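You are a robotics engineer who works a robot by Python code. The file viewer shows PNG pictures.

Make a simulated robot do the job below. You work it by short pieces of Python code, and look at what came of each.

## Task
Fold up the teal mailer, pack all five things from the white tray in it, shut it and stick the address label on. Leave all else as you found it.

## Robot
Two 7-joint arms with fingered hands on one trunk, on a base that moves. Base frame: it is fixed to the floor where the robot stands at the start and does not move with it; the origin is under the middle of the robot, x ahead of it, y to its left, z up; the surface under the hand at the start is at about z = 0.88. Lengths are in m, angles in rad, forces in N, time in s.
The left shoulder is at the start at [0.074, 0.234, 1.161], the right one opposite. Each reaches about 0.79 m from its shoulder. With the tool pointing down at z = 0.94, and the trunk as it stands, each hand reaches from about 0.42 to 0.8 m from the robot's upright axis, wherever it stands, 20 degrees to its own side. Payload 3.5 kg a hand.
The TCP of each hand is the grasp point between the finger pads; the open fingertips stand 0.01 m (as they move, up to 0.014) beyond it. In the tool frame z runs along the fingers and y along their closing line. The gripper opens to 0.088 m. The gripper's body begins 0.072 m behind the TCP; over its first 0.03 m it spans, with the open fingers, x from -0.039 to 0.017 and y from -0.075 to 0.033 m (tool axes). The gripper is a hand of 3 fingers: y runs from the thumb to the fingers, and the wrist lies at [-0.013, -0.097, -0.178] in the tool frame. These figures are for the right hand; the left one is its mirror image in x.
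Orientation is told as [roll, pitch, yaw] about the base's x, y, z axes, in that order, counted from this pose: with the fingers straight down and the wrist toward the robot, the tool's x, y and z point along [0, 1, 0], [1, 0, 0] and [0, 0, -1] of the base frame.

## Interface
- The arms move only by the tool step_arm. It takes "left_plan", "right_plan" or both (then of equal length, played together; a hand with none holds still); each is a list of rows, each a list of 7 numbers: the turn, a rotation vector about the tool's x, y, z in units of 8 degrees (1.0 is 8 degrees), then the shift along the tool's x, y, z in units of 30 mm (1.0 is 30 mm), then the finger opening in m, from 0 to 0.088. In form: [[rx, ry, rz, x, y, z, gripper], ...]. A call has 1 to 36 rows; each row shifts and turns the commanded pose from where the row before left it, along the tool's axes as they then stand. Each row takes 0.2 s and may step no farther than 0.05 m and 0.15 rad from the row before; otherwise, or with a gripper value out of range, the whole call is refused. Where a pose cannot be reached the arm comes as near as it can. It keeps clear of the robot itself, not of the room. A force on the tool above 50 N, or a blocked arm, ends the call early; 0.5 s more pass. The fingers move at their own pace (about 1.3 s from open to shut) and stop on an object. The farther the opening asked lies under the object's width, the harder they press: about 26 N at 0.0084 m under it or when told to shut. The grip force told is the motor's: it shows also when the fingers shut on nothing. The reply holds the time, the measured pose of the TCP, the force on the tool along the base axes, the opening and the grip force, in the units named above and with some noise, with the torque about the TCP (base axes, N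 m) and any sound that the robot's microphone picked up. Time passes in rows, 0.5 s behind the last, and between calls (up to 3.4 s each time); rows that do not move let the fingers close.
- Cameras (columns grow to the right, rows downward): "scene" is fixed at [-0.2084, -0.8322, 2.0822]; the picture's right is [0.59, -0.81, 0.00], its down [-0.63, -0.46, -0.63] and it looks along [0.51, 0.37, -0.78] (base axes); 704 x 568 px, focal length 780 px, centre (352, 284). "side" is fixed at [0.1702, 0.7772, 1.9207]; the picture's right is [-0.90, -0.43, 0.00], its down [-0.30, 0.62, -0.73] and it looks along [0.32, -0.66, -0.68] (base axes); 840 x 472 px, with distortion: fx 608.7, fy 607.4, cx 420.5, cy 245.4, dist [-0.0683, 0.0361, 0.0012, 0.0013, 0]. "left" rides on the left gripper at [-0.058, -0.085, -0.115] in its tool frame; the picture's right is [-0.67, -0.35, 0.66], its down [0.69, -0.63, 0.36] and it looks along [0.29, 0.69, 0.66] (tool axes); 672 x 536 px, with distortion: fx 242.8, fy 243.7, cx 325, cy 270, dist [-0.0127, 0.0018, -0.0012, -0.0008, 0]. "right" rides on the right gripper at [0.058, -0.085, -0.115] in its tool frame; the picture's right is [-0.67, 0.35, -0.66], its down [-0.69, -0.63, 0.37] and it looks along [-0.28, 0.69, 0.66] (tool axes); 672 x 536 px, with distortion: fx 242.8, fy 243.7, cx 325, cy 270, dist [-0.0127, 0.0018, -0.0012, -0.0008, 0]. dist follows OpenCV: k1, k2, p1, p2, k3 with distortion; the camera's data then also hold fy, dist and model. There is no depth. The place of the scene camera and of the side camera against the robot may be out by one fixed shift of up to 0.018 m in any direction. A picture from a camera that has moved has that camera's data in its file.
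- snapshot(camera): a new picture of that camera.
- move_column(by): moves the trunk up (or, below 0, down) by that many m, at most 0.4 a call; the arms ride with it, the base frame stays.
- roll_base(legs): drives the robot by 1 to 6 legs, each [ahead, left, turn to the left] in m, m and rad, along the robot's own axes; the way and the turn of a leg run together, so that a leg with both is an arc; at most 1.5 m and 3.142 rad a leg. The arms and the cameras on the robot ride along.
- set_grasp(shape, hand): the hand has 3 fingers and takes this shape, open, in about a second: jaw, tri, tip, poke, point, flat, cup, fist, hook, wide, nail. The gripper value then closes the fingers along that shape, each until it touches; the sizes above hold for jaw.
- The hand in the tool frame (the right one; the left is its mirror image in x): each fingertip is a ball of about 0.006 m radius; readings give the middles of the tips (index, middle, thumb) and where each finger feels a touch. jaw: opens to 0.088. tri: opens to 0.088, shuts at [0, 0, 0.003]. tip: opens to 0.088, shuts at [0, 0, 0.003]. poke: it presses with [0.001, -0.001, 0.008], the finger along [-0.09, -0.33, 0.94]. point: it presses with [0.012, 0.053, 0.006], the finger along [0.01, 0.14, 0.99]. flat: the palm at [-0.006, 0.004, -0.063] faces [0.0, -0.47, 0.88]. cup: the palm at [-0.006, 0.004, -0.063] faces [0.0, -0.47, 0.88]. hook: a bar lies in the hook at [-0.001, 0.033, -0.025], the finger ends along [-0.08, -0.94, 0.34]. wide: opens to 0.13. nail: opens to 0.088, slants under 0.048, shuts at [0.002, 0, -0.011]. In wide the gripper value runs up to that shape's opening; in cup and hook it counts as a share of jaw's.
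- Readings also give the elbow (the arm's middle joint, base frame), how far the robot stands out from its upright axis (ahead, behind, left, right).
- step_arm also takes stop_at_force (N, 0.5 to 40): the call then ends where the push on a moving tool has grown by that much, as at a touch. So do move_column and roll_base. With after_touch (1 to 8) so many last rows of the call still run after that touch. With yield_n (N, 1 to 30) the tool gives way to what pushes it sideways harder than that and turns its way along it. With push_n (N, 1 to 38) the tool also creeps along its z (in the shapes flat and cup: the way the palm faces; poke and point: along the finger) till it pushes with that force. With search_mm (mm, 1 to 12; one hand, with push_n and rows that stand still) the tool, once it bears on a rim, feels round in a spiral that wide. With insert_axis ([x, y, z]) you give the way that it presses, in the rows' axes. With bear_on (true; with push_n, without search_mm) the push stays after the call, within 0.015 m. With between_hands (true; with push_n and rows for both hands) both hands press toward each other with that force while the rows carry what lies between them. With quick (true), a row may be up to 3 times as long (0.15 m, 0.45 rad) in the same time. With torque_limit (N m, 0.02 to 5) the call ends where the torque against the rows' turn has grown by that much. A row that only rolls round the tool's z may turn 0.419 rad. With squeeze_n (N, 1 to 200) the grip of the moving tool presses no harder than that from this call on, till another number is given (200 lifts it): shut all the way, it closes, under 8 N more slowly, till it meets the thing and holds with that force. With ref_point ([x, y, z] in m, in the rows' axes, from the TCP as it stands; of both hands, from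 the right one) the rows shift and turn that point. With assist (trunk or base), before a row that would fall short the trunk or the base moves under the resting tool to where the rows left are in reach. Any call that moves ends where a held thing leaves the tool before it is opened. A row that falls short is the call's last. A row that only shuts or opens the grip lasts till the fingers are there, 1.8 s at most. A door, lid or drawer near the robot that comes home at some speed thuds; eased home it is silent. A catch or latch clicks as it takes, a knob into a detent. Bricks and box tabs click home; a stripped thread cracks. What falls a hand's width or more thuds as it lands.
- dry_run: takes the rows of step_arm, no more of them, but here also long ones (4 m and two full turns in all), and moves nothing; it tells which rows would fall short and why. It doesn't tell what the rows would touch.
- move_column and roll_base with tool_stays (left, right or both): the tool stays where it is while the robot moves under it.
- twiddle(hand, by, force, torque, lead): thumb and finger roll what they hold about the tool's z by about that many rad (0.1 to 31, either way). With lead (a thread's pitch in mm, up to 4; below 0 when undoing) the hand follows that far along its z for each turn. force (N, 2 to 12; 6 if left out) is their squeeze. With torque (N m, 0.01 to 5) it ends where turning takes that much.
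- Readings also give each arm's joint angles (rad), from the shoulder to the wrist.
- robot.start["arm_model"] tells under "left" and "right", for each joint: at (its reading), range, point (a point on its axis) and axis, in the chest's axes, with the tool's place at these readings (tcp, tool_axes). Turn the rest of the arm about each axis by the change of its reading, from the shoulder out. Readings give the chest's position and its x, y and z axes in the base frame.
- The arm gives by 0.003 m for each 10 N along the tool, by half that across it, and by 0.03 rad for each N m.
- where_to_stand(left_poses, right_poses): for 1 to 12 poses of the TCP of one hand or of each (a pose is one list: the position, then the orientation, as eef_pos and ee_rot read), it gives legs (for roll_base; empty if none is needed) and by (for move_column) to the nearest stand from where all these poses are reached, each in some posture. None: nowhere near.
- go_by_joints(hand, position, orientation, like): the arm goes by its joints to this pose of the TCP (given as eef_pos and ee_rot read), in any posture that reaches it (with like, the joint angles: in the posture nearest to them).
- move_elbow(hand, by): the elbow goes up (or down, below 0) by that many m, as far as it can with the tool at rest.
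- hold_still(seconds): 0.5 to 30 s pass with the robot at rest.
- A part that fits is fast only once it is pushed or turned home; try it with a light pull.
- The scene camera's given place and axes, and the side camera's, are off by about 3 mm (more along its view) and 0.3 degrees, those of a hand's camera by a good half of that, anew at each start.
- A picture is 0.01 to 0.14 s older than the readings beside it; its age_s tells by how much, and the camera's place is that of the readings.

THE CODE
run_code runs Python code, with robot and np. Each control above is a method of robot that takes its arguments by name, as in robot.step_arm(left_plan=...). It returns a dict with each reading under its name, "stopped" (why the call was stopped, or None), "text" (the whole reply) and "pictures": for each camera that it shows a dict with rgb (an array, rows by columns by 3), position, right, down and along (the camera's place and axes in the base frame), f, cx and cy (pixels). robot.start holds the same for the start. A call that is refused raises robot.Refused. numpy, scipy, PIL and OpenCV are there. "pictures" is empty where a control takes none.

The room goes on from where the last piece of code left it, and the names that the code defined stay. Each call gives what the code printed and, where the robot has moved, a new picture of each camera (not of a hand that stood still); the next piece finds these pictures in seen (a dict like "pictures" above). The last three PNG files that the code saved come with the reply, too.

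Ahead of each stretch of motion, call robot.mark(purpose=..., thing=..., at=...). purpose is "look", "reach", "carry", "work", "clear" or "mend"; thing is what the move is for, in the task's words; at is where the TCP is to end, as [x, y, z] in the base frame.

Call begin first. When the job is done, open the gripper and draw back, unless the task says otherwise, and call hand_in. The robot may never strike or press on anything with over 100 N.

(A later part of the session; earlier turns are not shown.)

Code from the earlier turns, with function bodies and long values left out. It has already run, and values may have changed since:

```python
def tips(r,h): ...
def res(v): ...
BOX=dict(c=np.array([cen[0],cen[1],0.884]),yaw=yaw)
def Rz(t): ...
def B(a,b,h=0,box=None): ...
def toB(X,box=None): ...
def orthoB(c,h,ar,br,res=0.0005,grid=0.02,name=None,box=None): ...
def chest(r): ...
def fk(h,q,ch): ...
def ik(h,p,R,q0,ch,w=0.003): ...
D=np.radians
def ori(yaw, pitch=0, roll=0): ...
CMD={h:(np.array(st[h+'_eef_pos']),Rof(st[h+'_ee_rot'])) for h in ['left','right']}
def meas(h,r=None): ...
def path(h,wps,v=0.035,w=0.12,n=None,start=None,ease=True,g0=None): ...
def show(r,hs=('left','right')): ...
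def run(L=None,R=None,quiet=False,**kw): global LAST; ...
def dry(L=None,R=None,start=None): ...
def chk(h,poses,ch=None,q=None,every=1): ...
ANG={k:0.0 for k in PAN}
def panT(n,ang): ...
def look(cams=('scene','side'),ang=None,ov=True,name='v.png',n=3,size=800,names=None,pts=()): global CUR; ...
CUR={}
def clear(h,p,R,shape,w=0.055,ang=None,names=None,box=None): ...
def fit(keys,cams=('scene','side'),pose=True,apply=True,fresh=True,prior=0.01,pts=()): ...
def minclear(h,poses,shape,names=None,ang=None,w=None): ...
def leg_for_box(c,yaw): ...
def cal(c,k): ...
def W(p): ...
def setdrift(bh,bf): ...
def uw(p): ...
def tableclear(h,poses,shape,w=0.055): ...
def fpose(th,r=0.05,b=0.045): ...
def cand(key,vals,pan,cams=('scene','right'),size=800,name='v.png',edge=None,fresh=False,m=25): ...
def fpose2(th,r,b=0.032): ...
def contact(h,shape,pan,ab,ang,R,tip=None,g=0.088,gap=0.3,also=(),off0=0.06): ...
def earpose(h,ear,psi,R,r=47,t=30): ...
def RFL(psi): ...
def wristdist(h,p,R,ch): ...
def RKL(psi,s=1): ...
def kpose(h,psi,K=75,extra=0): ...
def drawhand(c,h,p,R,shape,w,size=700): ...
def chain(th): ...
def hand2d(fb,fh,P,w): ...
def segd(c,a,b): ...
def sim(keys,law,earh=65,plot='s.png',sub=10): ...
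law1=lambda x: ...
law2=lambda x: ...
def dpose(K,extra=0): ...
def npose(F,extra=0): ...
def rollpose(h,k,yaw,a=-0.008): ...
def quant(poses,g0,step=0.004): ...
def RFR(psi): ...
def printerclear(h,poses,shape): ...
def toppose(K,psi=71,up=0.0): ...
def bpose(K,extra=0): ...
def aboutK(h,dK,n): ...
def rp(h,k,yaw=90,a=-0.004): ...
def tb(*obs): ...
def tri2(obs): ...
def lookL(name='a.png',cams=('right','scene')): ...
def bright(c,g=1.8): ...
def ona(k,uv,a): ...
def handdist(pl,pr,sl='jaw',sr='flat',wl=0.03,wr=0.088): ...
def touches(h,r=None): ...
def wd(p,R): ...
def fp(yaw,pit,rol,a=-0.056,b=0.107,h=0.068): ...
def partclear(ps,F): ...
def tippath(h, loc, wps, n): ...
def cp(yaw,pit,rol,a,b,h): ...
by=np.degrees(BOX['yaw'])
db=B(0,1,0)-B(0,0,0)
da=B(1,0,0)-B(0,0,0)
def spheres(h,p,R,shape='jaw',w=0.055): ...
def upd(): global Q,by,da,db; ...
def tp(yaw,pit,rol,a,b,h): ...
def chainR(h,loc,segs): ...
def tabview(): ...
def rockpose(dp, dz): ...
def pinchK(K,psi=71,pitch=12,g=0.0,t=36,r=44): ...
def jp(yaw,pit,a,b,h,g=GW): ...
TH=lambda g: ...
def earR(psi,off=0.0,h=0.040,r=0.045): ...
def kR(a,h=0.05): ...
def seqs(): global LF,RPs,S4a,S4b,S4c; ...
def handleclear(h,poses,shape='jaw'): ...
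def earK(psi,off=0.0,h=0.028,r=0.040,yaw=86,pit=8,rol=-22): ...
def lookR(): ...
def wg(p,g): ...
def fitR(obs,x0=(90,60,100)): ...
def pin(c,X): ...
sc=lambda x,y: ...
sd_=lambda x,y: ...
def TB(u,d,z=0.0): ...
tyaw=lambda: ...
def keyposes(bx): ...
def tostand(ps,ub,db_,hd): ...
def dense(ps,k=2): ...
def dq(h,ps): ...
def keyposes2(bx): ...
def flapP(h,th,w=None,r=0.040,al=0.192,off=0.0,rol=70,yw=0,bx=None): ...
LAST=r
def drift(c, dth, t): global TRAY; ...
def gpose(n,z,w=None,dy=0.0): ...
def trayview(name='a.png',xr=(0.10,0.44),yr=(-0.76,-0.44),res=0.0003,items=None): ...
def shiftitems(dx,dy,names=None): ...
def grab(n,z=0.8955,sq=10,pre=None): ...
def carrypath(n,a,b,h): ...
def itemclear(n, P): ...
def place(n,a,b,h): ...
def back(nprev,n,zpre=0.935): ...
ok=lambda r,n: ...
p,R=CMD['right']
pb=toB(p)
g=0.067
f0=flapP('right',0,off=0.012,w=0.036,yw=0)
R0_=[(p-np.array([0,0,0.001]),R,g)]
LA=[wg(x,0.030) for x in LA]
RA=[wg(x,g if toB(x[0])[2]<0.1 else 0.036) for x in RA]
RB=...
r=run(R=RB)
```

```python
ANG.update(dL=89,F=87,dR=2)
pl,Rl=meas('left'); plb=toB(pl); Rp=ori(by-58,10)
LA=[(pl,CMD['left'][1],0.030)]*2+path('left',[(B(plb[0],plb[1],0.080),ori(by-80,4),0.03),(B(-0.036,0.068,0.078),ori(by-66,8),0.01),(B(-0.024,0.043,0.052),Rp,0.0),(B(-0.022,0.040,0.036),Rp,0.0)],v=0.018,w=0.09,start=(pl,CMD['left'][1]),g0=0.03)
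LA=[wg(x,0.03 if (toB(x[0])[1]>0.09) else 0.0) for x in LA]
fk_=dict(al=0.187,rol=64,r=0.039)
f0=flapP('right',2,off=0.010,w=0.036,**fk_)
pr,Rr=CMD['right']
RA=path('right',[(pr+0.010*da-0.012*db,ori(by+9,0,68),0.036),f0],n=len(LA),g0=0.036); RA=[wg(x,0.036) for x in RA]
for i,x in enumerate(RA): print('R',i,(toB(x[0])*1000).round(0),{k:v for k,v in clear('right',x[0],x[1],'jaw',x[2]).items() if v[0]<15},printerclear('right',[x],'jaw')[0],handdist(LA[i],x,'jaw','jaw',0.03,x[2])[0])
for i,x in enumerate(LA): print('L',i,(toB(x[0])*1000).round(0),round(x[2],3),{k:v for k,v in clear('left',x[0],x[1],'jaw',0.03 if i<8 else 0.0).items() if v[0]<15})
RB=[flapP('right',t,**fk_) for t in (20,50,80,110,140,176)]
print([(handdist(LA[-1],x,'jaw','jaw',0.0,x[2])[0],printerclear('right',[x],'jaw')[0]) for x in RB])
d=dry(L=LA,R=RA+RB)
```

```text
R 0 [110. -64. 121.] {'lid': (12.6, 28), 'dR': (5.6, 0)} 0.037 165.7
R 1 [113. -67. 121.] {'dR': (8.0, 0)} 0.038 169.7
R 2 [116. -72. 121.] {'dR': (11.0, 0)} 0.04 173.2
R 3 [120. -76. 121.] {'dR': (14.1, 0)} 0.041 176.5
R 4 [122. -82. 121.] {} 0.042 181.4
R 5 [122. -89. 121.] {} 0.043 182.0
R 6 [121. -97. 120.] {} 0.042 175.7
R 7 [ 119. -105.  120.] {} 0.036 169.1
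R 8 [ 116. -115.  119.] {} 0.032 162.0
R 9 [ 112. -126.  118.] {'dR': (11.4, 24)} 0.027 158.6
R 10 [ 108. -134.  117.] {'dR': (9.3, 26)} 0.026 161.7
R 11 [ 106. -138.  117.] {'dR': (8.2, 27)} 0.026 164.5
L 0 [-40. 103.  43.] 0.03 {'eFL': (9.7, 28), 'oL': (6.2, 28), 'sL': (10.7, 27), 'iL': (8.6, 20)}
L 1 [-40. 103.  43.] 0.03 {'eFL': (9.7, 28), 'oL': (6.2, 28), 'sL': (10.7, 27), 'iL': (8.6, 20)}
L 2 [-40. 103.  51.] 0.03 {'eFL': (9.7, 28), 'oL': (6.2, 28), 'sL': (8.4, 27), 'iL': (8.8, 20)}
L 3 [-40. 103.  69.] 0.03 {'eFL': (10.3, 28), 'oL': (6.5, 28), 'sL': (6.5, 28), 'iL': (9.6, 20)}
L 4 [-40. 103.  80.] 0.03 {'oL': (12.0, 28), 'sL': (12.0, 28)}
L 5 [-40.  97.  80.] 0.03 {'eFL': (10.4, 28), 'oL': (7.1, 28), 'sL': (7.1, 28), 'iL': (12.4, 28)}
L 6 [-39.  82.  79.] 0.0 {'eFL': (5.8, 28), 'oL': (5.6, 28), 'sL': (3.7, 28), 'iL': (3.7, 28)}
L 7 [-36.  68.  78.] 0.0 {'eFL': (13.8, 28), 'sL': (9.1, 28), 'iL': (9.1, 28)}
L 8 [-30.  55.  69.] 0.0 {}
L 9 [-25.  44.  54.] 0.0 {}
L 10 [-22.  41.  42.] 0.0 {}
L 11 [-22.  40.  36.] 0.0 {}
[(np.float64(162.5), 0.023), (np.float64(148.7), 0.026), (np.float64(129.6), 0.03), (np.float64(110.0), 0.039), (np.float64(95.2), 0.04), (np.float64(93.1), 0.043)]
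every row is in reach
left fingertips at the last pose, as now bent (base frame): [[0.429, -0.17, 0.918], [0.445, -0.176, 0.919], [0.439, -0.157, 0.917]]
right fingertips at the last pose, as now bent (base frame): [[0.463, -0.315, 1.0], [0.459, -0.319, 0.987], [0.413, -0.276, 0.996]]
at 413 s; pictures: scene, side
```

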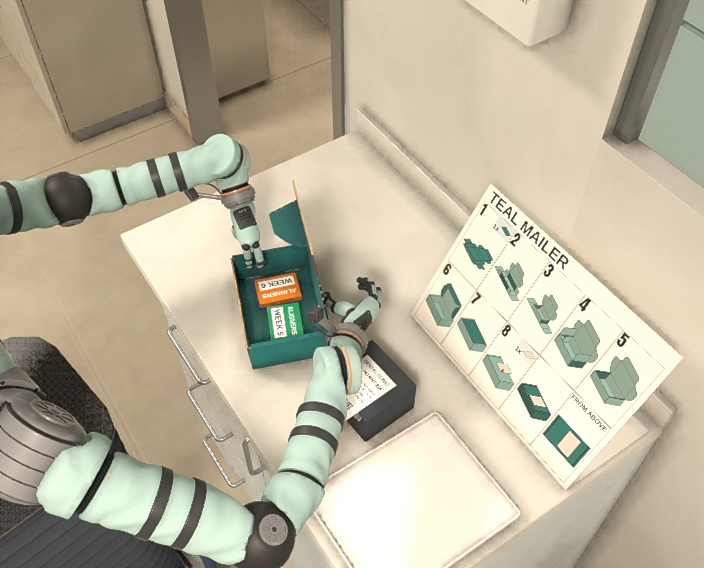

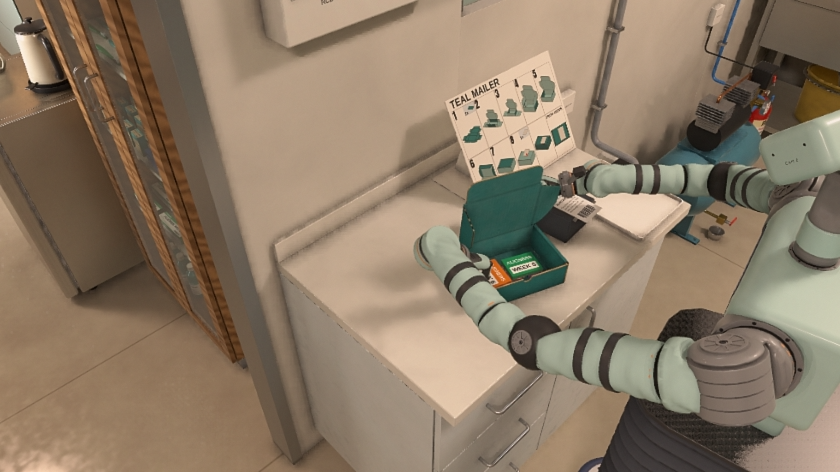

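```python
LA=[(x[0]+np.array([0,0,0.007*(4<=i<=8)+0.003*(i==3)]),x[1],x[2]) for i,x in enumerate(LA)]
LA=LA+[(B(-0.022,0.040,h),Rp,0.0) for h in (0.032,0.029,0.0275)]
robot.mark(purpose='mend',thing='teal mailer (a firmer hold after it turned)',at=[float(x) for x in LA[-1][0]])
r=run(L=LA,R=RA); print(touches('left'),touches('right'))
fit(['K','lid','dR'],cams=('scene','side','left','right')); upd()
```

```text
t 416.4 stopped: None
left pos [ 0.435  -0.1659  0.9149] box [-0.0236  0.0392  0.0309] err [-0.0017  0.0004  0.0034] rot err 0.004 F [2.4, 1.0, 5.2] w 0.0001 gf 26.0
right pos [ 0.4168 -0.384   1.0008] box [ 0.1041 -0.1385  0.1168] err [-0.0017  0.0006 -0.0001] rot err 0.007 F [0.4, 0.6, -0.3] w 0.0362 gf 0.0
  | left joints allow a turn about the tool's z of: [0.524, -1.92]
  | right joints allow a turn about the tool's z of: [1.396, -5.934]
  | stops so far: 2, the hardest at 52 N
[] []
box [ 0.4247 -0.2104  0.884 ] -41.06 {'K': (np.float64(88.5), np.float64(0.2)), 'lid': (np.float64(2.8), np.float64(0.4)), 'dR': (np.float64(5.4), np.float64(0.7))}
at 416 s; pictures: scene, right, left, side
```

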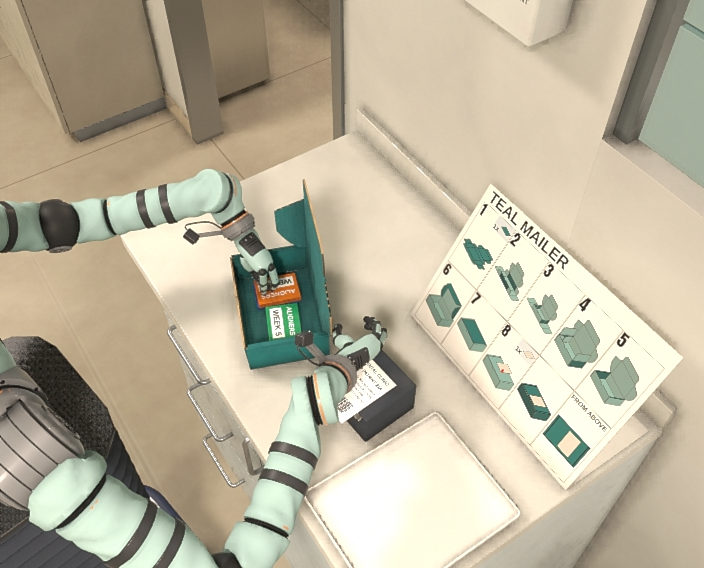

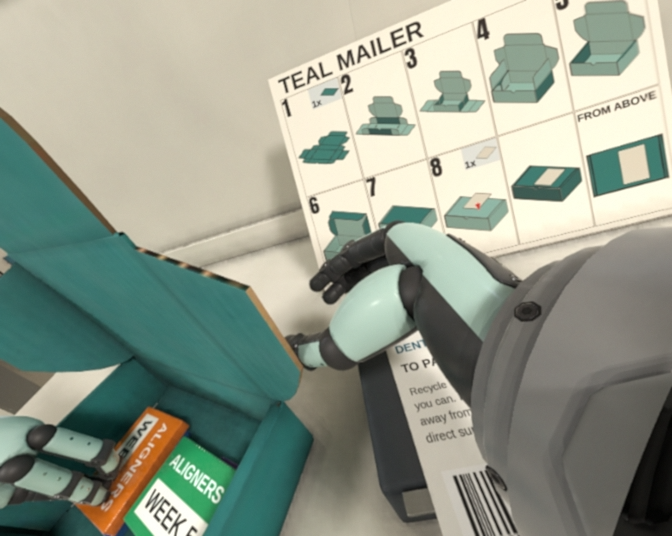

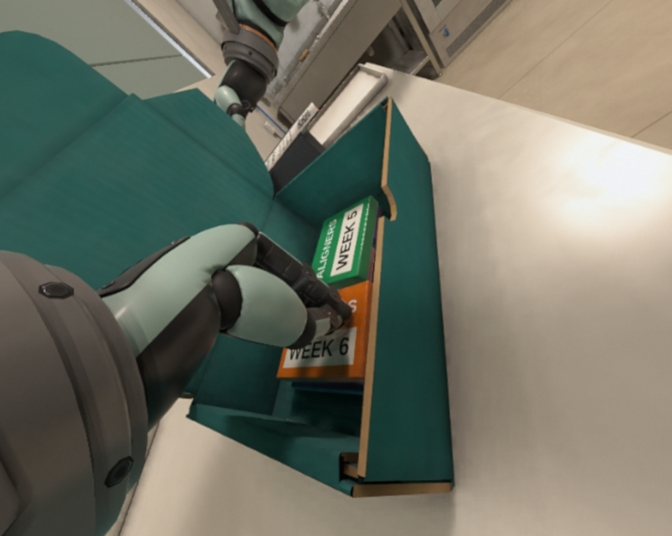

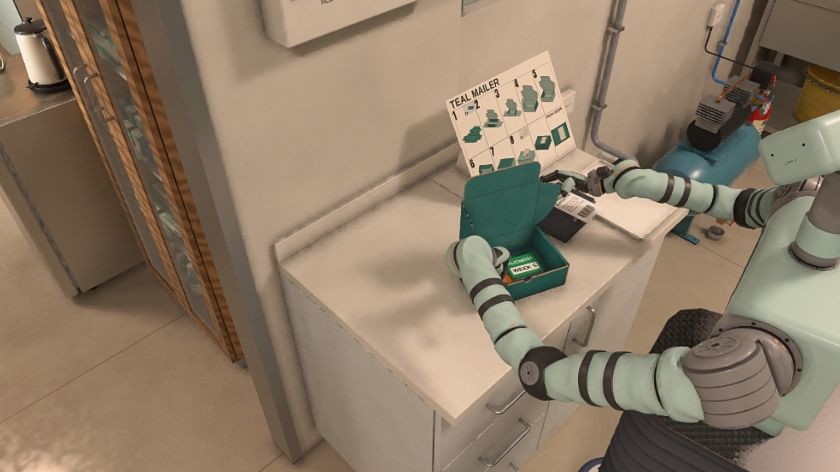

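```python
pl,Rl=CMD['left']
LB=[(pl-np.array([0,0,z]),Rl,0.0) for z in (0.0025,0.0048)]
RB=[flapP('right',5,off=0.006,w=0.036,**fk_)]*2+[flapP('right',t,w=w,**fk_) for t,w in ((8,0.036),(18,0.036),(30,0.036),(43,0.036),(56,0.043))]
robot.mark(purpose='work',thing='teal mailer (fold the right dust flap)',at=[float(x) for x in flapP('right',176)[0]])
r=run(L=LB,R=RB); print(touches('right'))
ANG['dR']=50
fit(['K','lid','dR'],cams=('scene','side','left','right')); upd()
look(('side','right'),names=['lid','dR','dL','tuck','K','oR'])
```

```text
t 418.3 stopped: None
left pos [ 0.4358 -0.1687  0.9158] box [-0.019   0.0387  0.0318] err [-0.0009 -0.0024  0.0091] rot err 0.008 F [0.0, -1.2, 16.0] w 0.0001 gf 26.0
right pos [ 0.3931 -0.3551  0.9976] box [ 0.0713 -0.1299  0.1136] err [-0.002  -0.0026 -0.0011] rot err 0.007 F [1.7, -3.4, -0.1] w 0.0419 gf 0.1
  | right_touch: [-, -, [0.0019, -0.0296, 0.0086]]
  | left joints allow a turn about the tool's z of: [0.524, -1.92]
  | right joints allow a turn about the tool's z of: [1.222, -5.76]
  | stops so far: 2, the hardest at 52 N
[None, None, array([  41.6, -121.4,  111.7])]
box [ 0.4238 -0.2112  0.884 ] -41.41 {'K': (np.float64(93.7), np.float64(0.3)), 'lid': (np.float64(5.0), np.float64(0.4)), 'dR': (np.float64(36.8), np.float64(1.8))}
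at 418 s; pictures: scene, right, side, v.png
```

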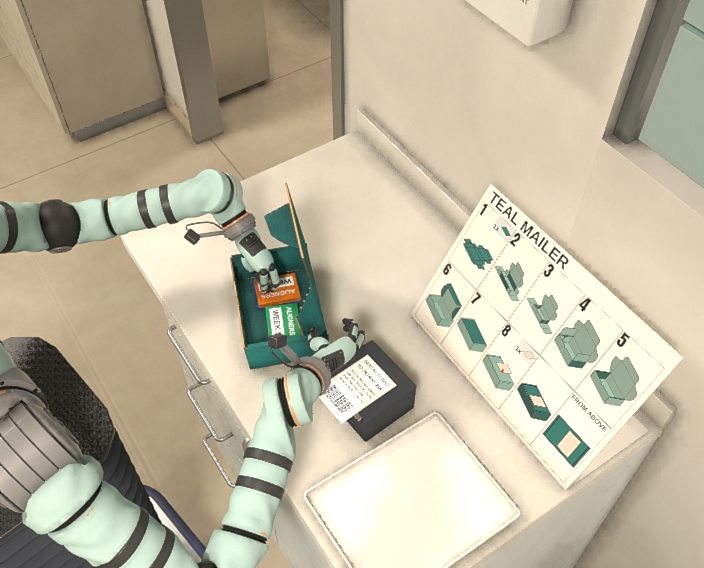

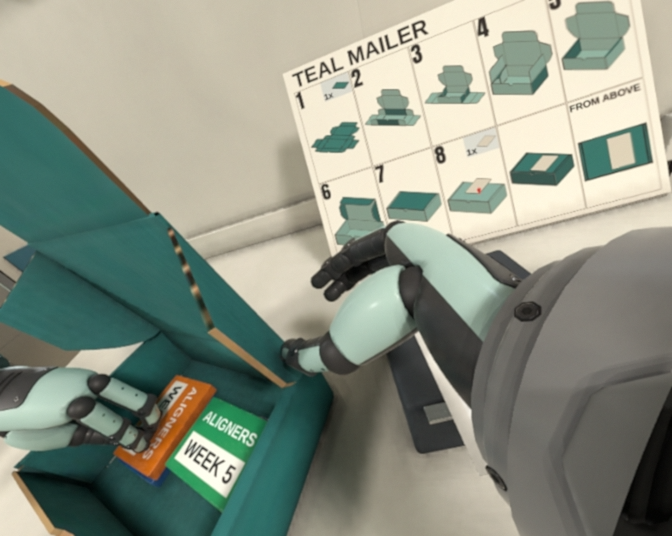

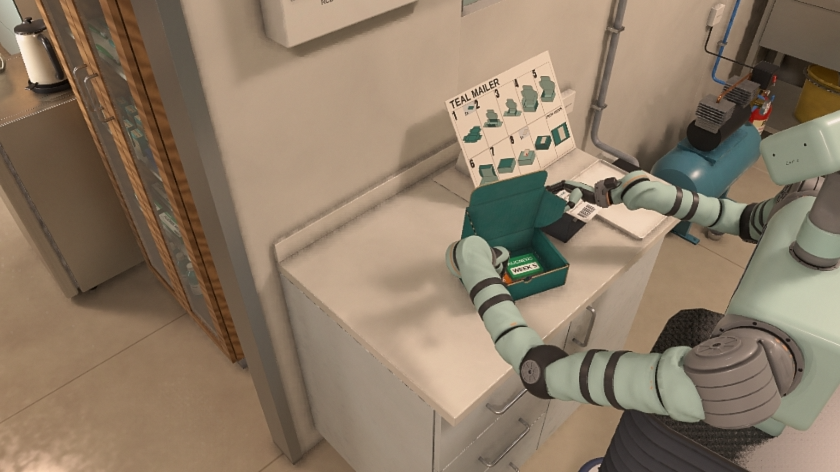

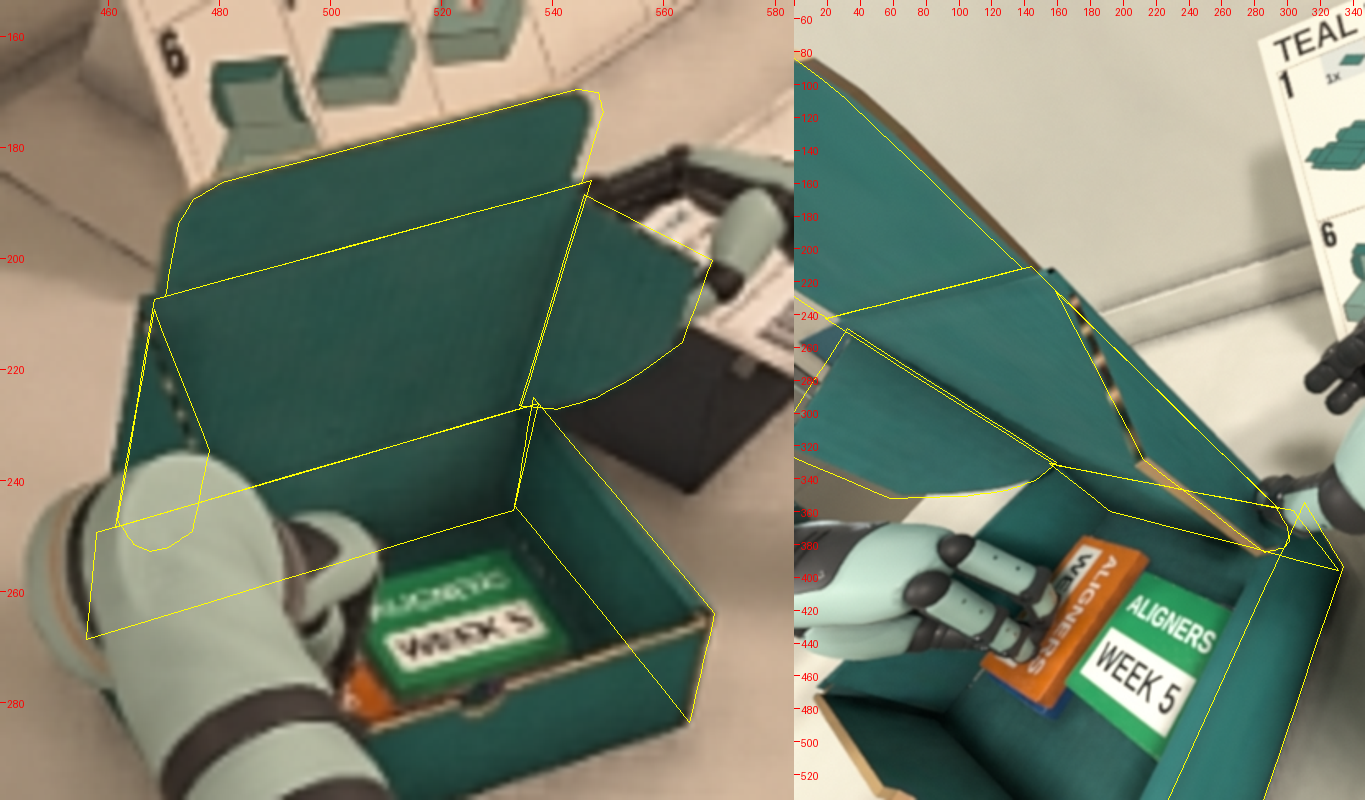

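```python
A_=dict(ANG); RB=[]
for t,w,k_,l_ in ((46,0.043,93.5,5),(58,0.050,93.3,4.8),(70,0.050,93,4.5),(83,0.050,92.5,4),(96,0.050,92,3.5),(108,0.050,91.5,3)):
    ANG.update(K=k_,lid=l_); RB.append(flapP('right',t,w=w,al=0.190,rol=66,r=0.037))
ANG.update(A_)
r=run(R=RB); print(touches('right'))
ANG.update(dR=105,K=91.5,lid=3)
fit(['K','lid','dR'],cams=('scene','side','left','right')); upd()
look(('side','right'),names=['lid','dR','dL','tuck','K','oR'])
```

```text
t 420.0 stopped: None
left pos [ 0.4358 -0.1684  0.9159] box [-0.0193  0.04    0.0319] err [-0.0009 -0.0021  0.0092] rot err 0.009 F [0.7, -1.7, 15.6] w 0.0001 gf 26.1
right pos [ 0.4028 -0.3221  0.9996] box [ 0.0576 -0.0971  0.1156] err [-0.0027 -0.0014  0.0004] rot err 0.007 F [-1.5, -0.4, 1.5] w 0.0504 gf 0.1
  | right_touch: [-, -, [0.0033, -0.0379, 0.0089]]
  | right joints allow a turn about the tool's z of: [1.222, -5.585]
  | stops so far: 2, the hardest at 52 N
[None, None, array([ 19.6, -87.8, 115. ])]
box [ 0.4243 -0.2102  0.884 ] -41.24 {'K': (np.float64(93.8), np.float64(0.4)), 'lid': (np.float64(-1.8), np.float64(0.5)), 'dR': (np.float64(106.3), np.float64(3.3))}
at 420 s; pictures: scene, right, side, v.png
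```

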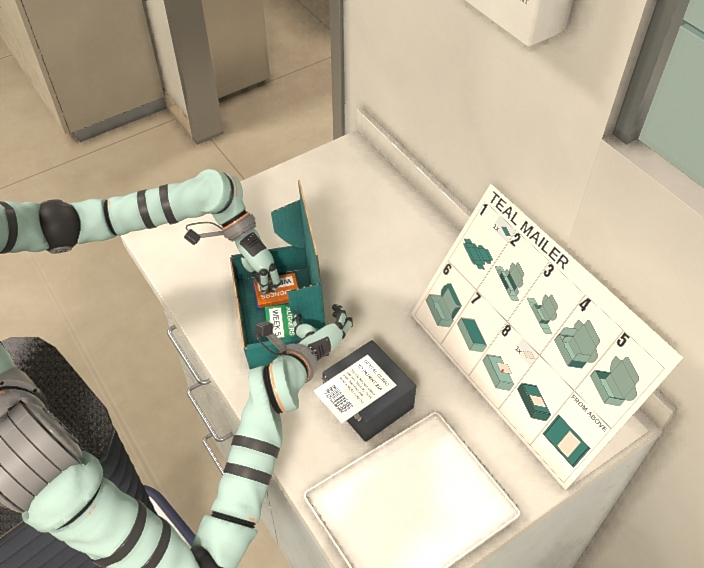

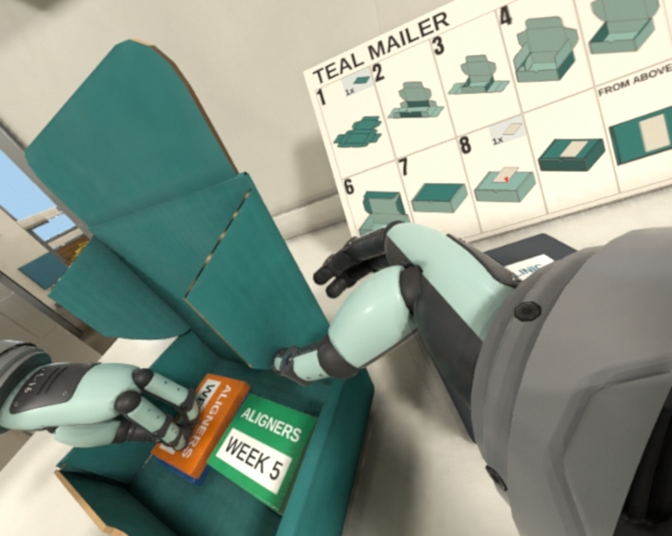

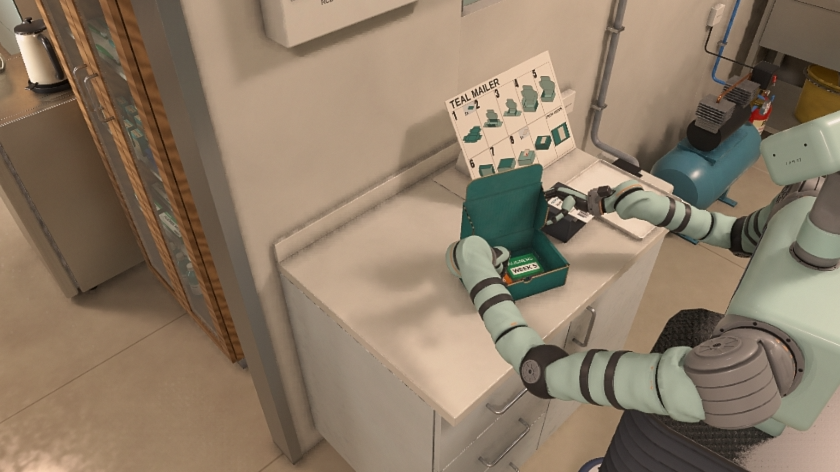

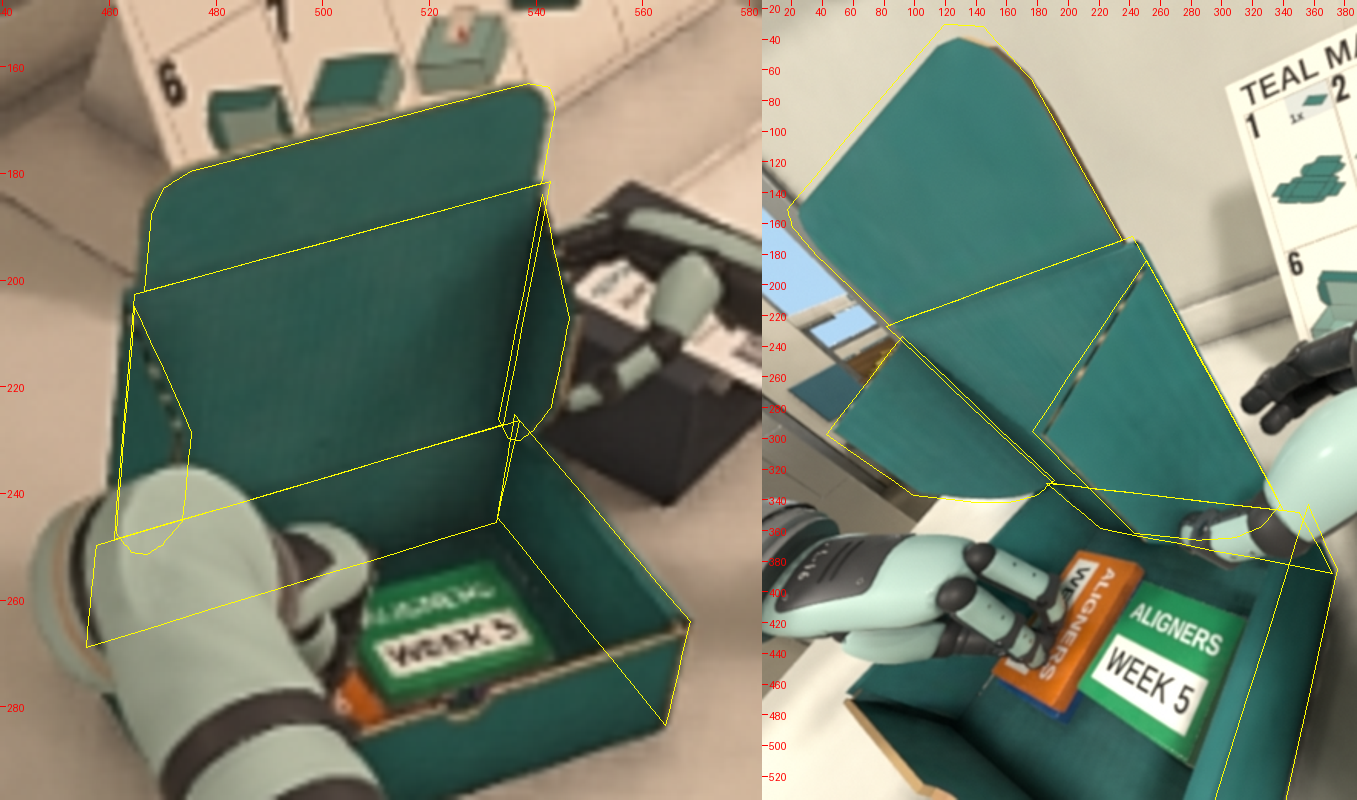

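```python
ANG.update(K=92.5,lid=-0.5)
RC=[flapP('right',t,r=r_,al=al,rol=68) for t,r_,al in ((116,0.036,0.195),(128,0.035,0.199),(141,0.036,0.201),(153,0.037,0.202),(163,0.038,0.202),(172,0.038,0.202))]
RC=RC+[wg(flapP('right',177,r=0.038,al=0.202,rol=68),0.0)]*3
print([round(float(p[2]),4) for p in RC])
r=run(R=RC,squeeze_n=14)
print(touches('right'),toB(tips(r,'right'))*1000)
ANG['dR']=172
fit(['K','lid'],cams=('scene','side','left','right')); upd()
cand('dR',[150,165,180],['dR'],cams=('side','right'))
```

```text
[0.0318, 0.0284, 0.0247, 0.0197, 0.0146, 0.009, 0.0, 0.0, 0.0]
t 423.2 stopped: None
left pos [ 0.4358 -0.1683  0.9159] box [-0.019   0.0391  0.0319] err [-0.0009 -0.002   0.0092] rot err 0.009 F [0.4, -1.8, 15.7] w 0.0001 gf 25.9
right pos [ 0.4327 -0.299   1.0128] box [ 0.0649 -0.0612  0.1288] err [-0.0003 -0.0002 -0.001 ] rot err 0.003 F [0.0, 0.4, 0.8] w 0.0153 gf 6.7
  | left_mean force: [0.94, -2.1, 16.28]
  | right_mean force: [-0.82, -0.13, -0.1]
  | right_touch: [[0.006, 0.0035, 0.0019], [-0.0085, 0.0048, 0.0024], [0.0009, -0.0055, 0.0019]]
  | right joints allow a turn about the tool's z of: [1.222, -5.585]
  | stops so far: 2, the hardest at 52 N
[array([ 68.4, -57.2, 133.6]), array([ 69.6, -62.2, 120. ]), array([ 59.4, -59.1, 128.9])] [[ 74.0628 -57.6281 133.0523]
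 [ 75.3458 -63.0068 119.8008]
 [ 54.8584 -60.0619 128.7767]]
box [ 0.4246 -0.2099  0.884 ] -40.99 {'K': (np.float64(95.8), np.float64(0.4)), 'lid': (np.float64(-6.7), np.float64(0.5))}
at 423 s; pictures: scene, right, side, v.png
```

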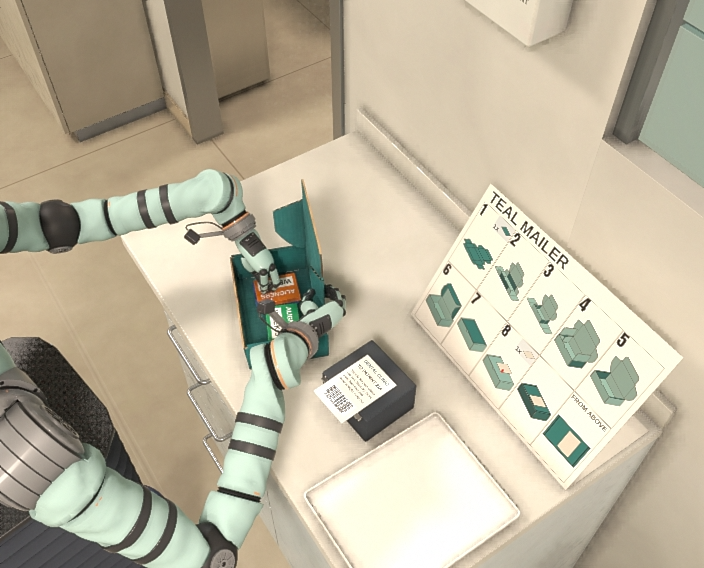

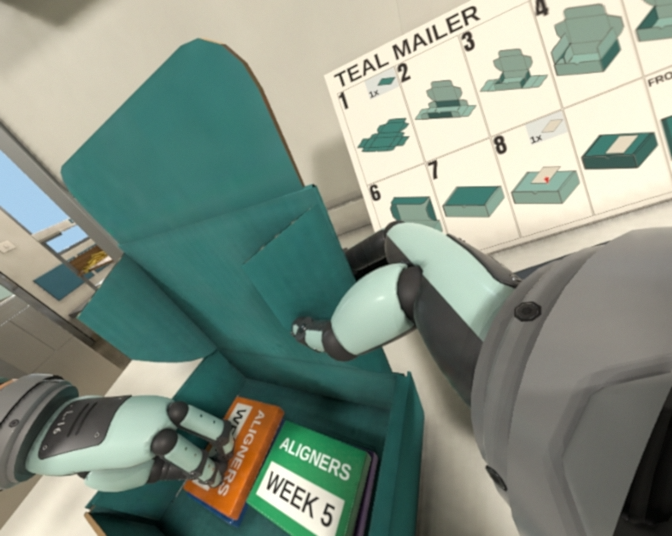

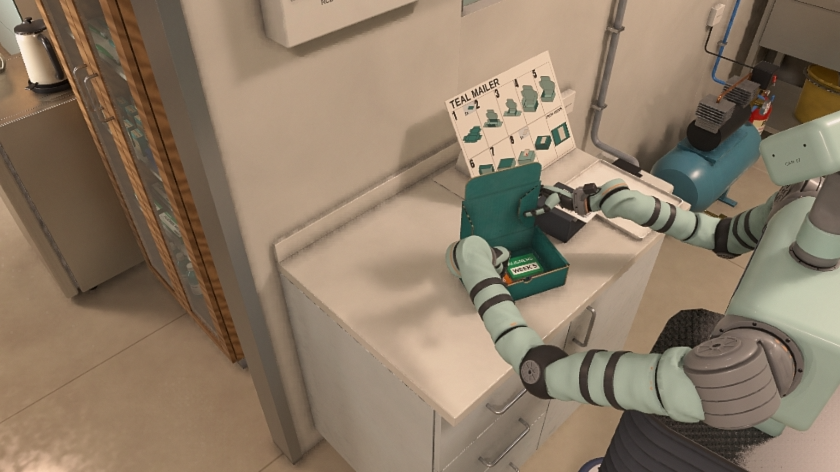

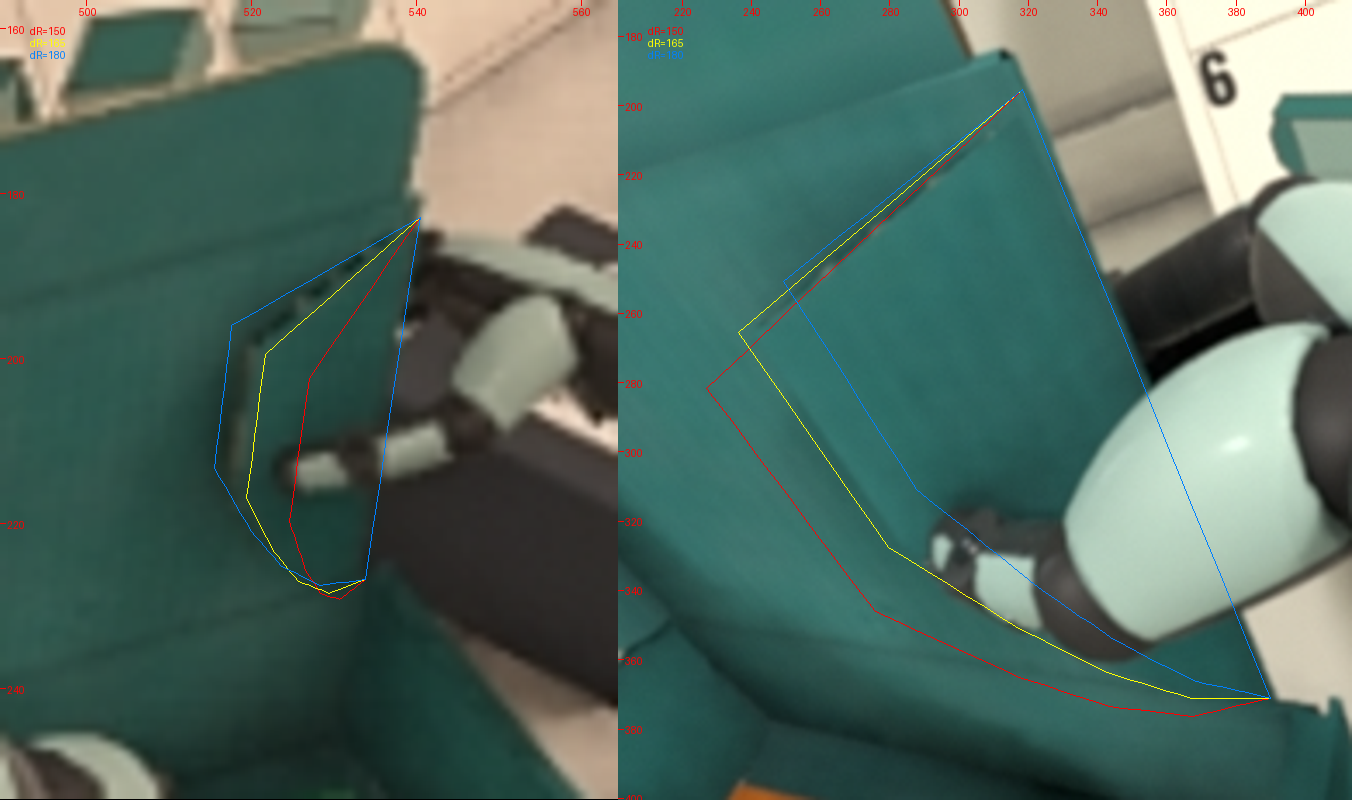

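```python
def lidpt(al,n,b=0.0,ang=None):
    # al: flat coordinate along the lid, n: distance behind the mid-plane (outer side)
    return (panT('lid',ang or ANG)@np.array([al,b,-0.0015-n,1]))[:3]
def tuckpt(r,n,b=0.0,ang=None):
    return (panT('tuck',ang or ANG)@np.array([0.278+r,b,-0.0015-n,1]))[:3]
def frame(y,rho):
    # left hand: y given in box axes; z leans to the right by rho
    y=y/np.linalg.norm(y); e=np.array([0,-1.0,0]); e=e-y*(e@y); e/=np.linalg.norm(e); z0=np.cross(y,e)
    z=z0*np.cos(D(rho))+e*np.sin(D(rho)); return Rz(BOX['yaw'])@np.c_[np.cross(y,z),y,z]
def tuckfree(T,r,w,pit,yw=15,rho=42,off=0.0,b=0.004,ang=None):
    a=dict(ang or ANG); a['tuck']=T; Pt=tuckpt(r,0.0078+off,b,a)
    R=frame(np.array([np.cos(D(pit))*np.cos(D(yw)),np.cos(D(pit))*np.sin(D(yw)),np.sin(D(pit))]),rho)
    return (B(*Pt)-R@np.array([0,-w/2-0.006,0.002]),R,w)
def corner(phi,T,r,l,K=90,db_=0.012,rho=42,b=0.004,gapf=0.0,gapt=0.0):
    a=dict(ANG); a.update(K=K,lid=phi-(K-90),tuck=T); Pt=tuckpt(r,0.0078+gapt,b,a); nl=lidpt(0.2,1,0,a)-lidpt(0.2,0,0,a); e=0.0
    for it in range(4):
        Pf=lidpt(0.278-l,0.0075+gapf+e,b+db_,a); R=frame(Pf-Pt,rho); w=np.linalg.norm(Pf-Pt)-0.012; Rb=Rz(BOX['yaw']).T@R
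        e=-min((Rb@np.array([x,0,0.001]))@nl for x in (-0.005,0.009))
    return (B(*Pt)-R@np.array([0,-w/2-0.006,0.002]),R,w),a
AT=dict(ANG); AT.update(K=86.5,lid=7.5)
holdR=(CMD['right'][0]+0.005*da,CMD['right'][1],0.0)
def rep(x,a,tag):
    print(tag,(toB(x[0])*1000).round(0),round(float(x[2]),4),'pitch',round(float(np.degrees(np.arcsin(x[1][2,1]))),1),{k:v for k,v in clear('left',x[0],x[1],'jaw',x[2],ang=a).items() if v[0]<8},handdist(x,holdR,'jaw','jaw',x[2],0.005)[0])
TK=[(0,0.050,0.030,0),(12,0.049,0.030,0),(26,0.048,0.036,-2),(41,0.046,0.042,-4),(56,0.045,0.048,-6),(70,0.043,0.048,-9),(83,0.042,0.048,-12),(95,0.041,0.044,-14)]
S1=[tuckfree(*k,ang=AT) for k in TK]
for k,x in zip(TK,S1):
    a=dict(AT); a['tuck']=k[0]; rep(x,a,'T%d'%k[0])
CK=[(4,104,0.040,0.016,86.5),(15,112,0.039,0.019,89),(30,118,0.038,0.022,91),(45,120,0.037,0.024,92),(60,119,0.035,0.026,92),(68,118,0.034,0.027,92),(74,117,0.033,0.028,92)]
S2=[]
for k in CK:
    x,a=corner(*k); S2.append(x); rep(x,a,'phi%d'%k[0])
s0=tuckfree(0,0.050,0.030,0,off=0.016,ang=AT)
LA=path('left',[(B(-0.030,0.040,0.10),ori(by-40,8,-8),0.0),(B(-0.02,0.03,0.22),ori(by-10,4,-28),0.03),(B(0.03,0.02,0.284),s0[1],0.03),(s0[0]+np.array([0,0,0.030]),s0[1],0.03),s0],v=0.034,w=0.12,start=meas('left'),g0=0.0)
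LA=[wg(x,0.0 if toB(x[0])[2]<0.09 else 0.03) for x in LA]
for i,x in enumerate(LA): rep(x,ANG,'LA%d'%i)
d=dry(L=LA+S1+S2)
q=chk('left',LA+S1+S2,every=3)
```

```text
T0 [ 90.  11. 257.] 0.03 pitch 0.0 {'tuck': (-3.1, 27)} 123.8
T12 [ 79.  11. 256.] 0.03 pitch 0.0 {'tuck': (-1.5, 27)} 123.8
T26 [ 71.  12. 251.] 0.036 pitch -2.0 {'tuck': (-0.7, 28)} 122.5
T41 [ 64.  12. 243.] 0.042 pitch -4.0 {'tuck': (-0.7, 28)} 116.4
T56 [ 59.  13. 233.] 0.048 pitch -6.0 {'tuck': (-0.7, 28)} 108.7
T70 [ 55.  13. 221.] 0.048 pitch -9.0 {'tuck': (-0.7, 28)} 98.9
T83 [ 52.  13. 210.] 0.048 pitch -12.0 {'lid': (4.1, 20), 'tuck': (-0.7, 28)} 89.5
T95 [ 50.  12. 201.] 0.044 pitch -14.0 {'lid': (-1.2, 20), 'tuck': (-0.7, 28)} 81.9
phi4 [ 51.  11. 196.] 0.0424 pitch -10.9 {'lid': (0.0, 20), 'tuck': (-0.7, 28)} 78.4
phi15 [ 25.  11. 186.] 0.0402 pitch 1.7 {'lid': (0.0, 20), 'tuck': (-0.7, 28)} 79.5
phi30 [ -4.  11. 167.] 0.0384 pitch 16.4 {'lid': (0.0, 20), 'tuck': (-0.7, 28)} 81.7
phi45 [-28.  11. 144.] 0.0376 pitch 29.3 {'lid': (0.0, 20), 'tuck': (-0.7, 28)} 89.3
phi60 [-44.  11. 117.] 0.0376 pitch 39.3 {'lid': (0.0, 20), 'tuck': (-0.7, 28)} 99.4
phi68 [-50.  11. 102.] 0.0379 pitch 44.6 {'lid': (0.0, 20), 'tuck': (-0.7, 28)} 105.5
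phi74 [-53.  11.  90.] 0.0383 pitch 47.9 {'F': (1.3, 28), 'lid': (0.0, 20), 'tuck': (-0.7, 28)} 110.0
LA0 [-21.  39.  40.] 0.0 pitch 10.3 {} 101.3
LA1 [-25.  40.  59.] 0.0 pitch 9.8 {} 98.7
LA2 [-29.  40.  83.] 0.0 pitch 8.8 {} 98.6
LA3 [-30.  40. 106.] 0.03 pitch 8.0 {} 95.4
LA4 [-29.  39. 130.] 0.03 pitch 7.9 {} 98.7
LA5 [-28.  38. 155.] 0.03 pitch 7.3 {} 100.6
LA6 [-26.  35. 179.] 0.03 pitch 6.4 {} 106.1
LA7 [-23.  33. 201.] 0.03 pitch 5.1 {} 114.7
LA8 [-20.  30. 221.] 0.03 pitch 3.5 {} 124.6
LA9 [-13.  27. 241.] 0.03 pitch 3.1 {} 136.1
LA10 [ -2.  25. 261.] 0.03 pitch 2.4 {} 147.2
LA11 [ 13.  23. 277.] 0.03 pitch 1.3 {} 146.7
LA12 [ 32.  20. 284.] 0.03 pitch 0.0 {} 147.2
LA13 [ 71.  15. 287.] 0.03 pitch 0.0 {} 154.5
LA14 [104.  11. 288.] 0.03 pitch 0.0 {} 150.6
LA15 [106.  11. 274.] 0.03 pitch 0.0 {} 138.1
LA16 [106.  11. 258.] 0.03 pitch 0.0 {'tuck': (5.8, 27)} 124.4
every row is in reach
left fingertips at the last pose, as now bent (base frame): [[0.386, -0.169, 0.974], [0.399, -0.166, 0.968], [0.394, -0.167, 0.976]]
0 err 0.000 0.00 [ 0.93  0.19 -0.48  1.06  1.68 -1.47 -0.55] elbow [0.245 0.144 1.06 ]
3 err 0.000 0.00 [ 0.95  0.29 -0.5   1.32  1.62 -1.51  0.02] elbow [0.256 0.169 1.071]
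6 err 0.000 0.00 [ 1.03  0.35 -0.49  1.41  1.64 -1.54  0.52] elbow [0.272 0.176 1.098]
9 err 0.000 0.00 [ 1.12  0.37 -0.48  1.47  1.6  -1.54  0.98] elbow [0.285 0.174 1.124]
12 err 0.000 0.00 [ 1.22  0.31 -0.46  1.37  1.44 -1.46  1.3 ] elbow [0.291 0.147 1.146]
15 err 0.000 0.00 [ 1.41  0.14 -0.45  0.85  1.41 -1.26  0.99] elbow [0.287 0.079 1.192]
18 err 0.000 0.00 [ 1.29  0.2  -0.48  1.08  1.38 -1.31  1.1 ] elbow [0.287 0.107 1.158]
21 err 0.000 0.00 [ 1.25  0.22 -0.5   1.12  1.44 -1.42  1.19] elbow [0.286 0.116 1.15 ]
24 err 0.000 0.00 [ 1.27  0.2  -0.53  1.03  1.51 -1.51  1.22] elbow [0.285 0.108 1.152]
27 err 0.000 0.00 [ 0.74  0.27 -0.47  1.64  1.09 -1.01  0.92] elbow [0.215 0.188 1.021]
30 err 0.000 0.00 [ 0.6   0.54 -0.91  1.62  0.91  0.17  0.4 ] elbow [0.189 0.272 1.013]
31 err 0.000 0.00 [ 0.62  0.55 -0.98  1.56  0.81  0.34  0.4 ] elbow [0.192 0.272 1.016]
at 423 s; pictures: scene, side
```

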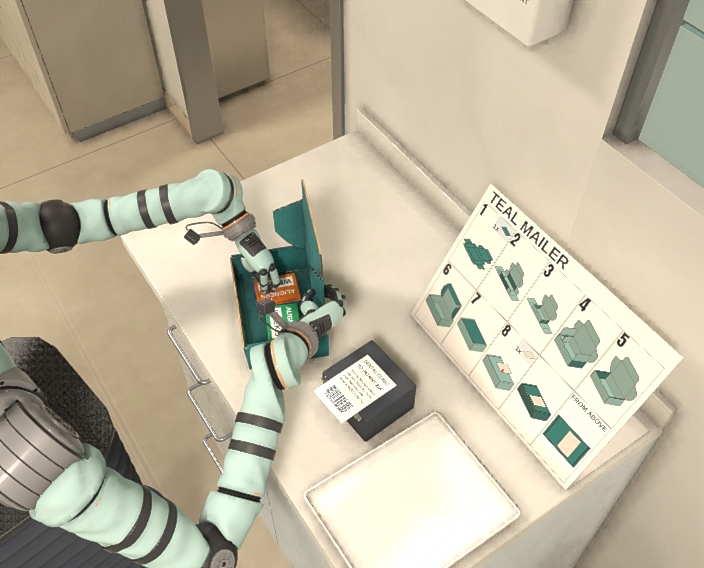

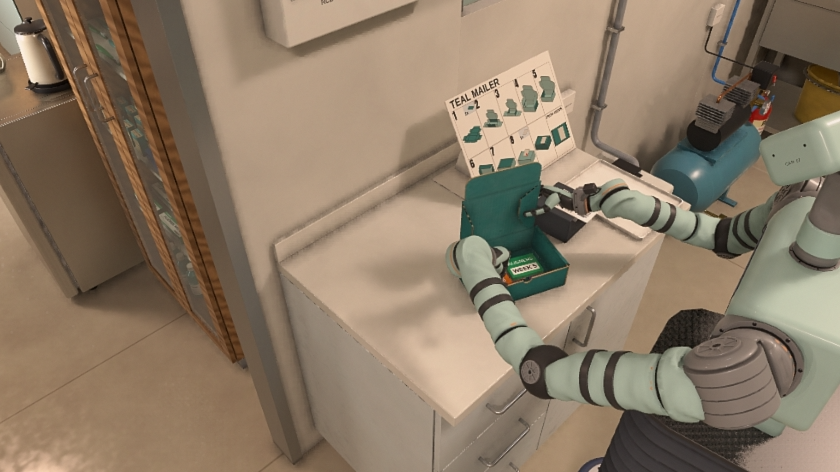

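```python
for rr in ((42,44,48,53,58,60,60),(42,47,54,62,68,70,70)):
    S2=[]
    for k,rho in zip(CK,rr):
        x,a=corner(*k,rho=rho); S2.append(x); rep(x,a,'phi%d'%k[0])
    q=np.array([1.27,0.2,-0.53,1.03,1.51,-1.51,1.22])
    for i,x in enumerate(dense(S2,3)):
        q,e,er=ik('left',x[0],x[1],q,chest(LAST))
        if i%3==0: print('   ',q.round(2),fk('left',q,chest(LAST))[2][3].round(3))
print(LAST['left_joint angles'],LAST['left_elbow'])
```

```text
phi4 [ 51.  11. 196.] 0.0424 pitch -10.9 {'lid': (0.0, 20), 'tuck': (-0.7, 28)} 78.4
phi15 [ 25.  11. 186.] 0.0402 pitch 1.7 {'lid': (0.0, 20), 'tuck': (-0.7, 28)} 79.6
phi30 [ -4.  11. 167.] 0.0383 pitch 16.4 {'lid': (0.0, 20), 'tuck': (-0.7, 28)} 82.2
phi45 [-28.  12. 144.] 0.0376 pitch 29.2 {'lid': (-4.8, 14), 'tuck': (-4.8, 14)} 90.2
phi60 [-44.  12. 117.] 0.0376 pitch 39.3 {'lid': (-5.8, 14), 'tuck': (-5.5, 14)} 100.6
phi68 [-50.  12. 101.] 0.038 pitch 44.6 {'lid': (-6.4, 13), 'tuck': (-6.4, 13)} 106.3
phi74 [-53.  12.  89.] 0.0383 pitch 48.0 {'F': (-0.4, 27), 'lid': (-7.3, 13), 'tuck': (-7.3, 13)} 110.8
    [ 1.23  0.2  -0.52  1.05  1.49 -1.45  1.14] [0.283 0.112 1.142]
    [ 0.99  0.26 -0.49  1.4   1.31 -1.25  1.1 ] [0.26  0.157 1.078]
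    [ 0.72  0.26 -0.44  1.6   1.2  -0.94  0.81] [0.21  0.189 1.016]
    [ 0.52  0.23 -0.41  1.6   1.49 -0.66  0.2 ] [0.162 0.202 0.979]
    [ 0.4   0.05 -0.22  1.44  1.98 -0.85 -0.45] [0.117 0.166 0.956]
    [ 0.39 -0.02 -0.13  1.32  2.18 -1.02 -0.66] [0.109 0.148 0.955]
    [ 0.39 -0.06 -0.09  1.23  2.27 -1.12 -0.77] [0.107 0.139 0.955]
phi4 [ 51.  11. 196.] 0.0424 pitch -10.9 {'lid': (0.0, 20), 'tuck': (-0.7, 28)} 78.4
phi15 [ 25.  11. 186.] 0.0402 pitch 1.7 {'lid': (0.0, 20), 'tuck': (-0.7, 28)} 79.9
phi30 [ -4.  12. 167.] 0.0383 pitch 16.4 {'lid': (-4.8, 14), 'tuck': (-4.8, 14)} 82.7
phi45 [-28.  12. 143.] 0.0374 pitch 29.2 {'lid': (-9.6, 14), 'tuck': (-6.5, 14)} 90.0
phi60 [-44.  12. 117.] 0.0375 pitch 39.3 {'lid': (-9.7, 14), 'tuck': (-10.3, 13)} 99.2
phi68 [-49.  12. 101.] 0.0378 pitch 44.5 {'lid': (-9.6, 14), 'tuck': (-8.0, 13)} 105.0
phi74 [-52.  12.  89.] 0.0382 pitch 47.9 {'F': (-2.2, 27), 'lid': (-8.7, 14), 'tuck': (-7.1, 13)} 109.5
    [ 1.23  0.2  -0.52  1.05  1.49 -1.45  1.14] [0.283 0.112 1.142]
    [ 0.97  0.25 -0.47  1.4   1.33 -1.22  1.07] [0.256 0.158 1.073]
    [ 0.69  0.23 -0.4   1.56  1.33 -0.9   0.68] [0.202 0.185 1.008]
    [ 0.5   0.1  -0.25  1.48  1.77 -0.84 -0.02] [0.147 0.17  0.97 ]
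    [ 0.45 -0.04 -0.08  1.27  2.17 -1.11 -0.47] [0.124 0.138 0.963]
    [ 0.48 -0.08 -0.01  1.11  2.34 -1.29 -0.62] [0.127 0.127 0.967]
    [ 0.5  -0.1   0.03  1.01  2.42 -1.39 -0.72] [0.132 0.121 0.97 ]
[0.929, 0.185, -0.476, 1.037, 1.688, -1.475, -0.614] [0.2467, 0.1374, 1.0615]
at 423 s; pictures: none, as the robot has not moved
```

```python
pr,Rr=CMD['right']
RH=[(pr+0.002*da,Rr,0.0),(pr+0.0045*da-np.array([0,0,0.002]),Rr,0.0),(pr+0.005*da-np.array([0,0,0.0045]),Rr,0.0),(pr+0.005*da-np.array([0,0,0.006]),Rr,0.0)]
robot.mark(purpose='work',thing='teal mailer (hold the lid)',at=[float(x) for x in RH[-1][0]])
r=run(R=RH,squeeze_n=200); print(touches('right'))
fit(['K','lid'],cams=('scene','side','left','right')); upd()
```

```text
t 424.5 stopped: None
left pos [ 0.4353 -0.1665  0.9149] box [-0.0204  0.0398  0.0309] err [-0.0014 -0.0002  0.0082] rot err 0.009 F [1.8, -2.8, 15.3] w 0.0001 gf 25.5
right pos [ 0.4363 -0.3009  1.0103] box [ 0.0685 -0.061   0.1263] err [-0.0005  0.0011  0.0025] rot err 0.002 F [0.3, 1.3, 10.3] w 0.0077 gf 25.4
  | right_touch: [[0.0054, 0.0042, 0.0015], [-0.0077, 0.0031, 0.0029], [0.0022, -0.0039, 0.0004]]
  | right joints allow a turn about the tool's z of: [1.222, -5.585]
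  | stops so far: 2, the hardest at 52 N
[array([ 72.7, -57.6, 130.7]), array([ 71.6, -61.2, 118.1]), array([ 64.6, -59.8, 128.2])]
box [ 0.4246 -0.2104  0.884 ] -41.18 {'K': (np.float64(94.9), np.float64(0.4)), 'lid': (np.float64(-8.0), np.float64(0.5))}
at 425 s; pictures: scene, right, side
```

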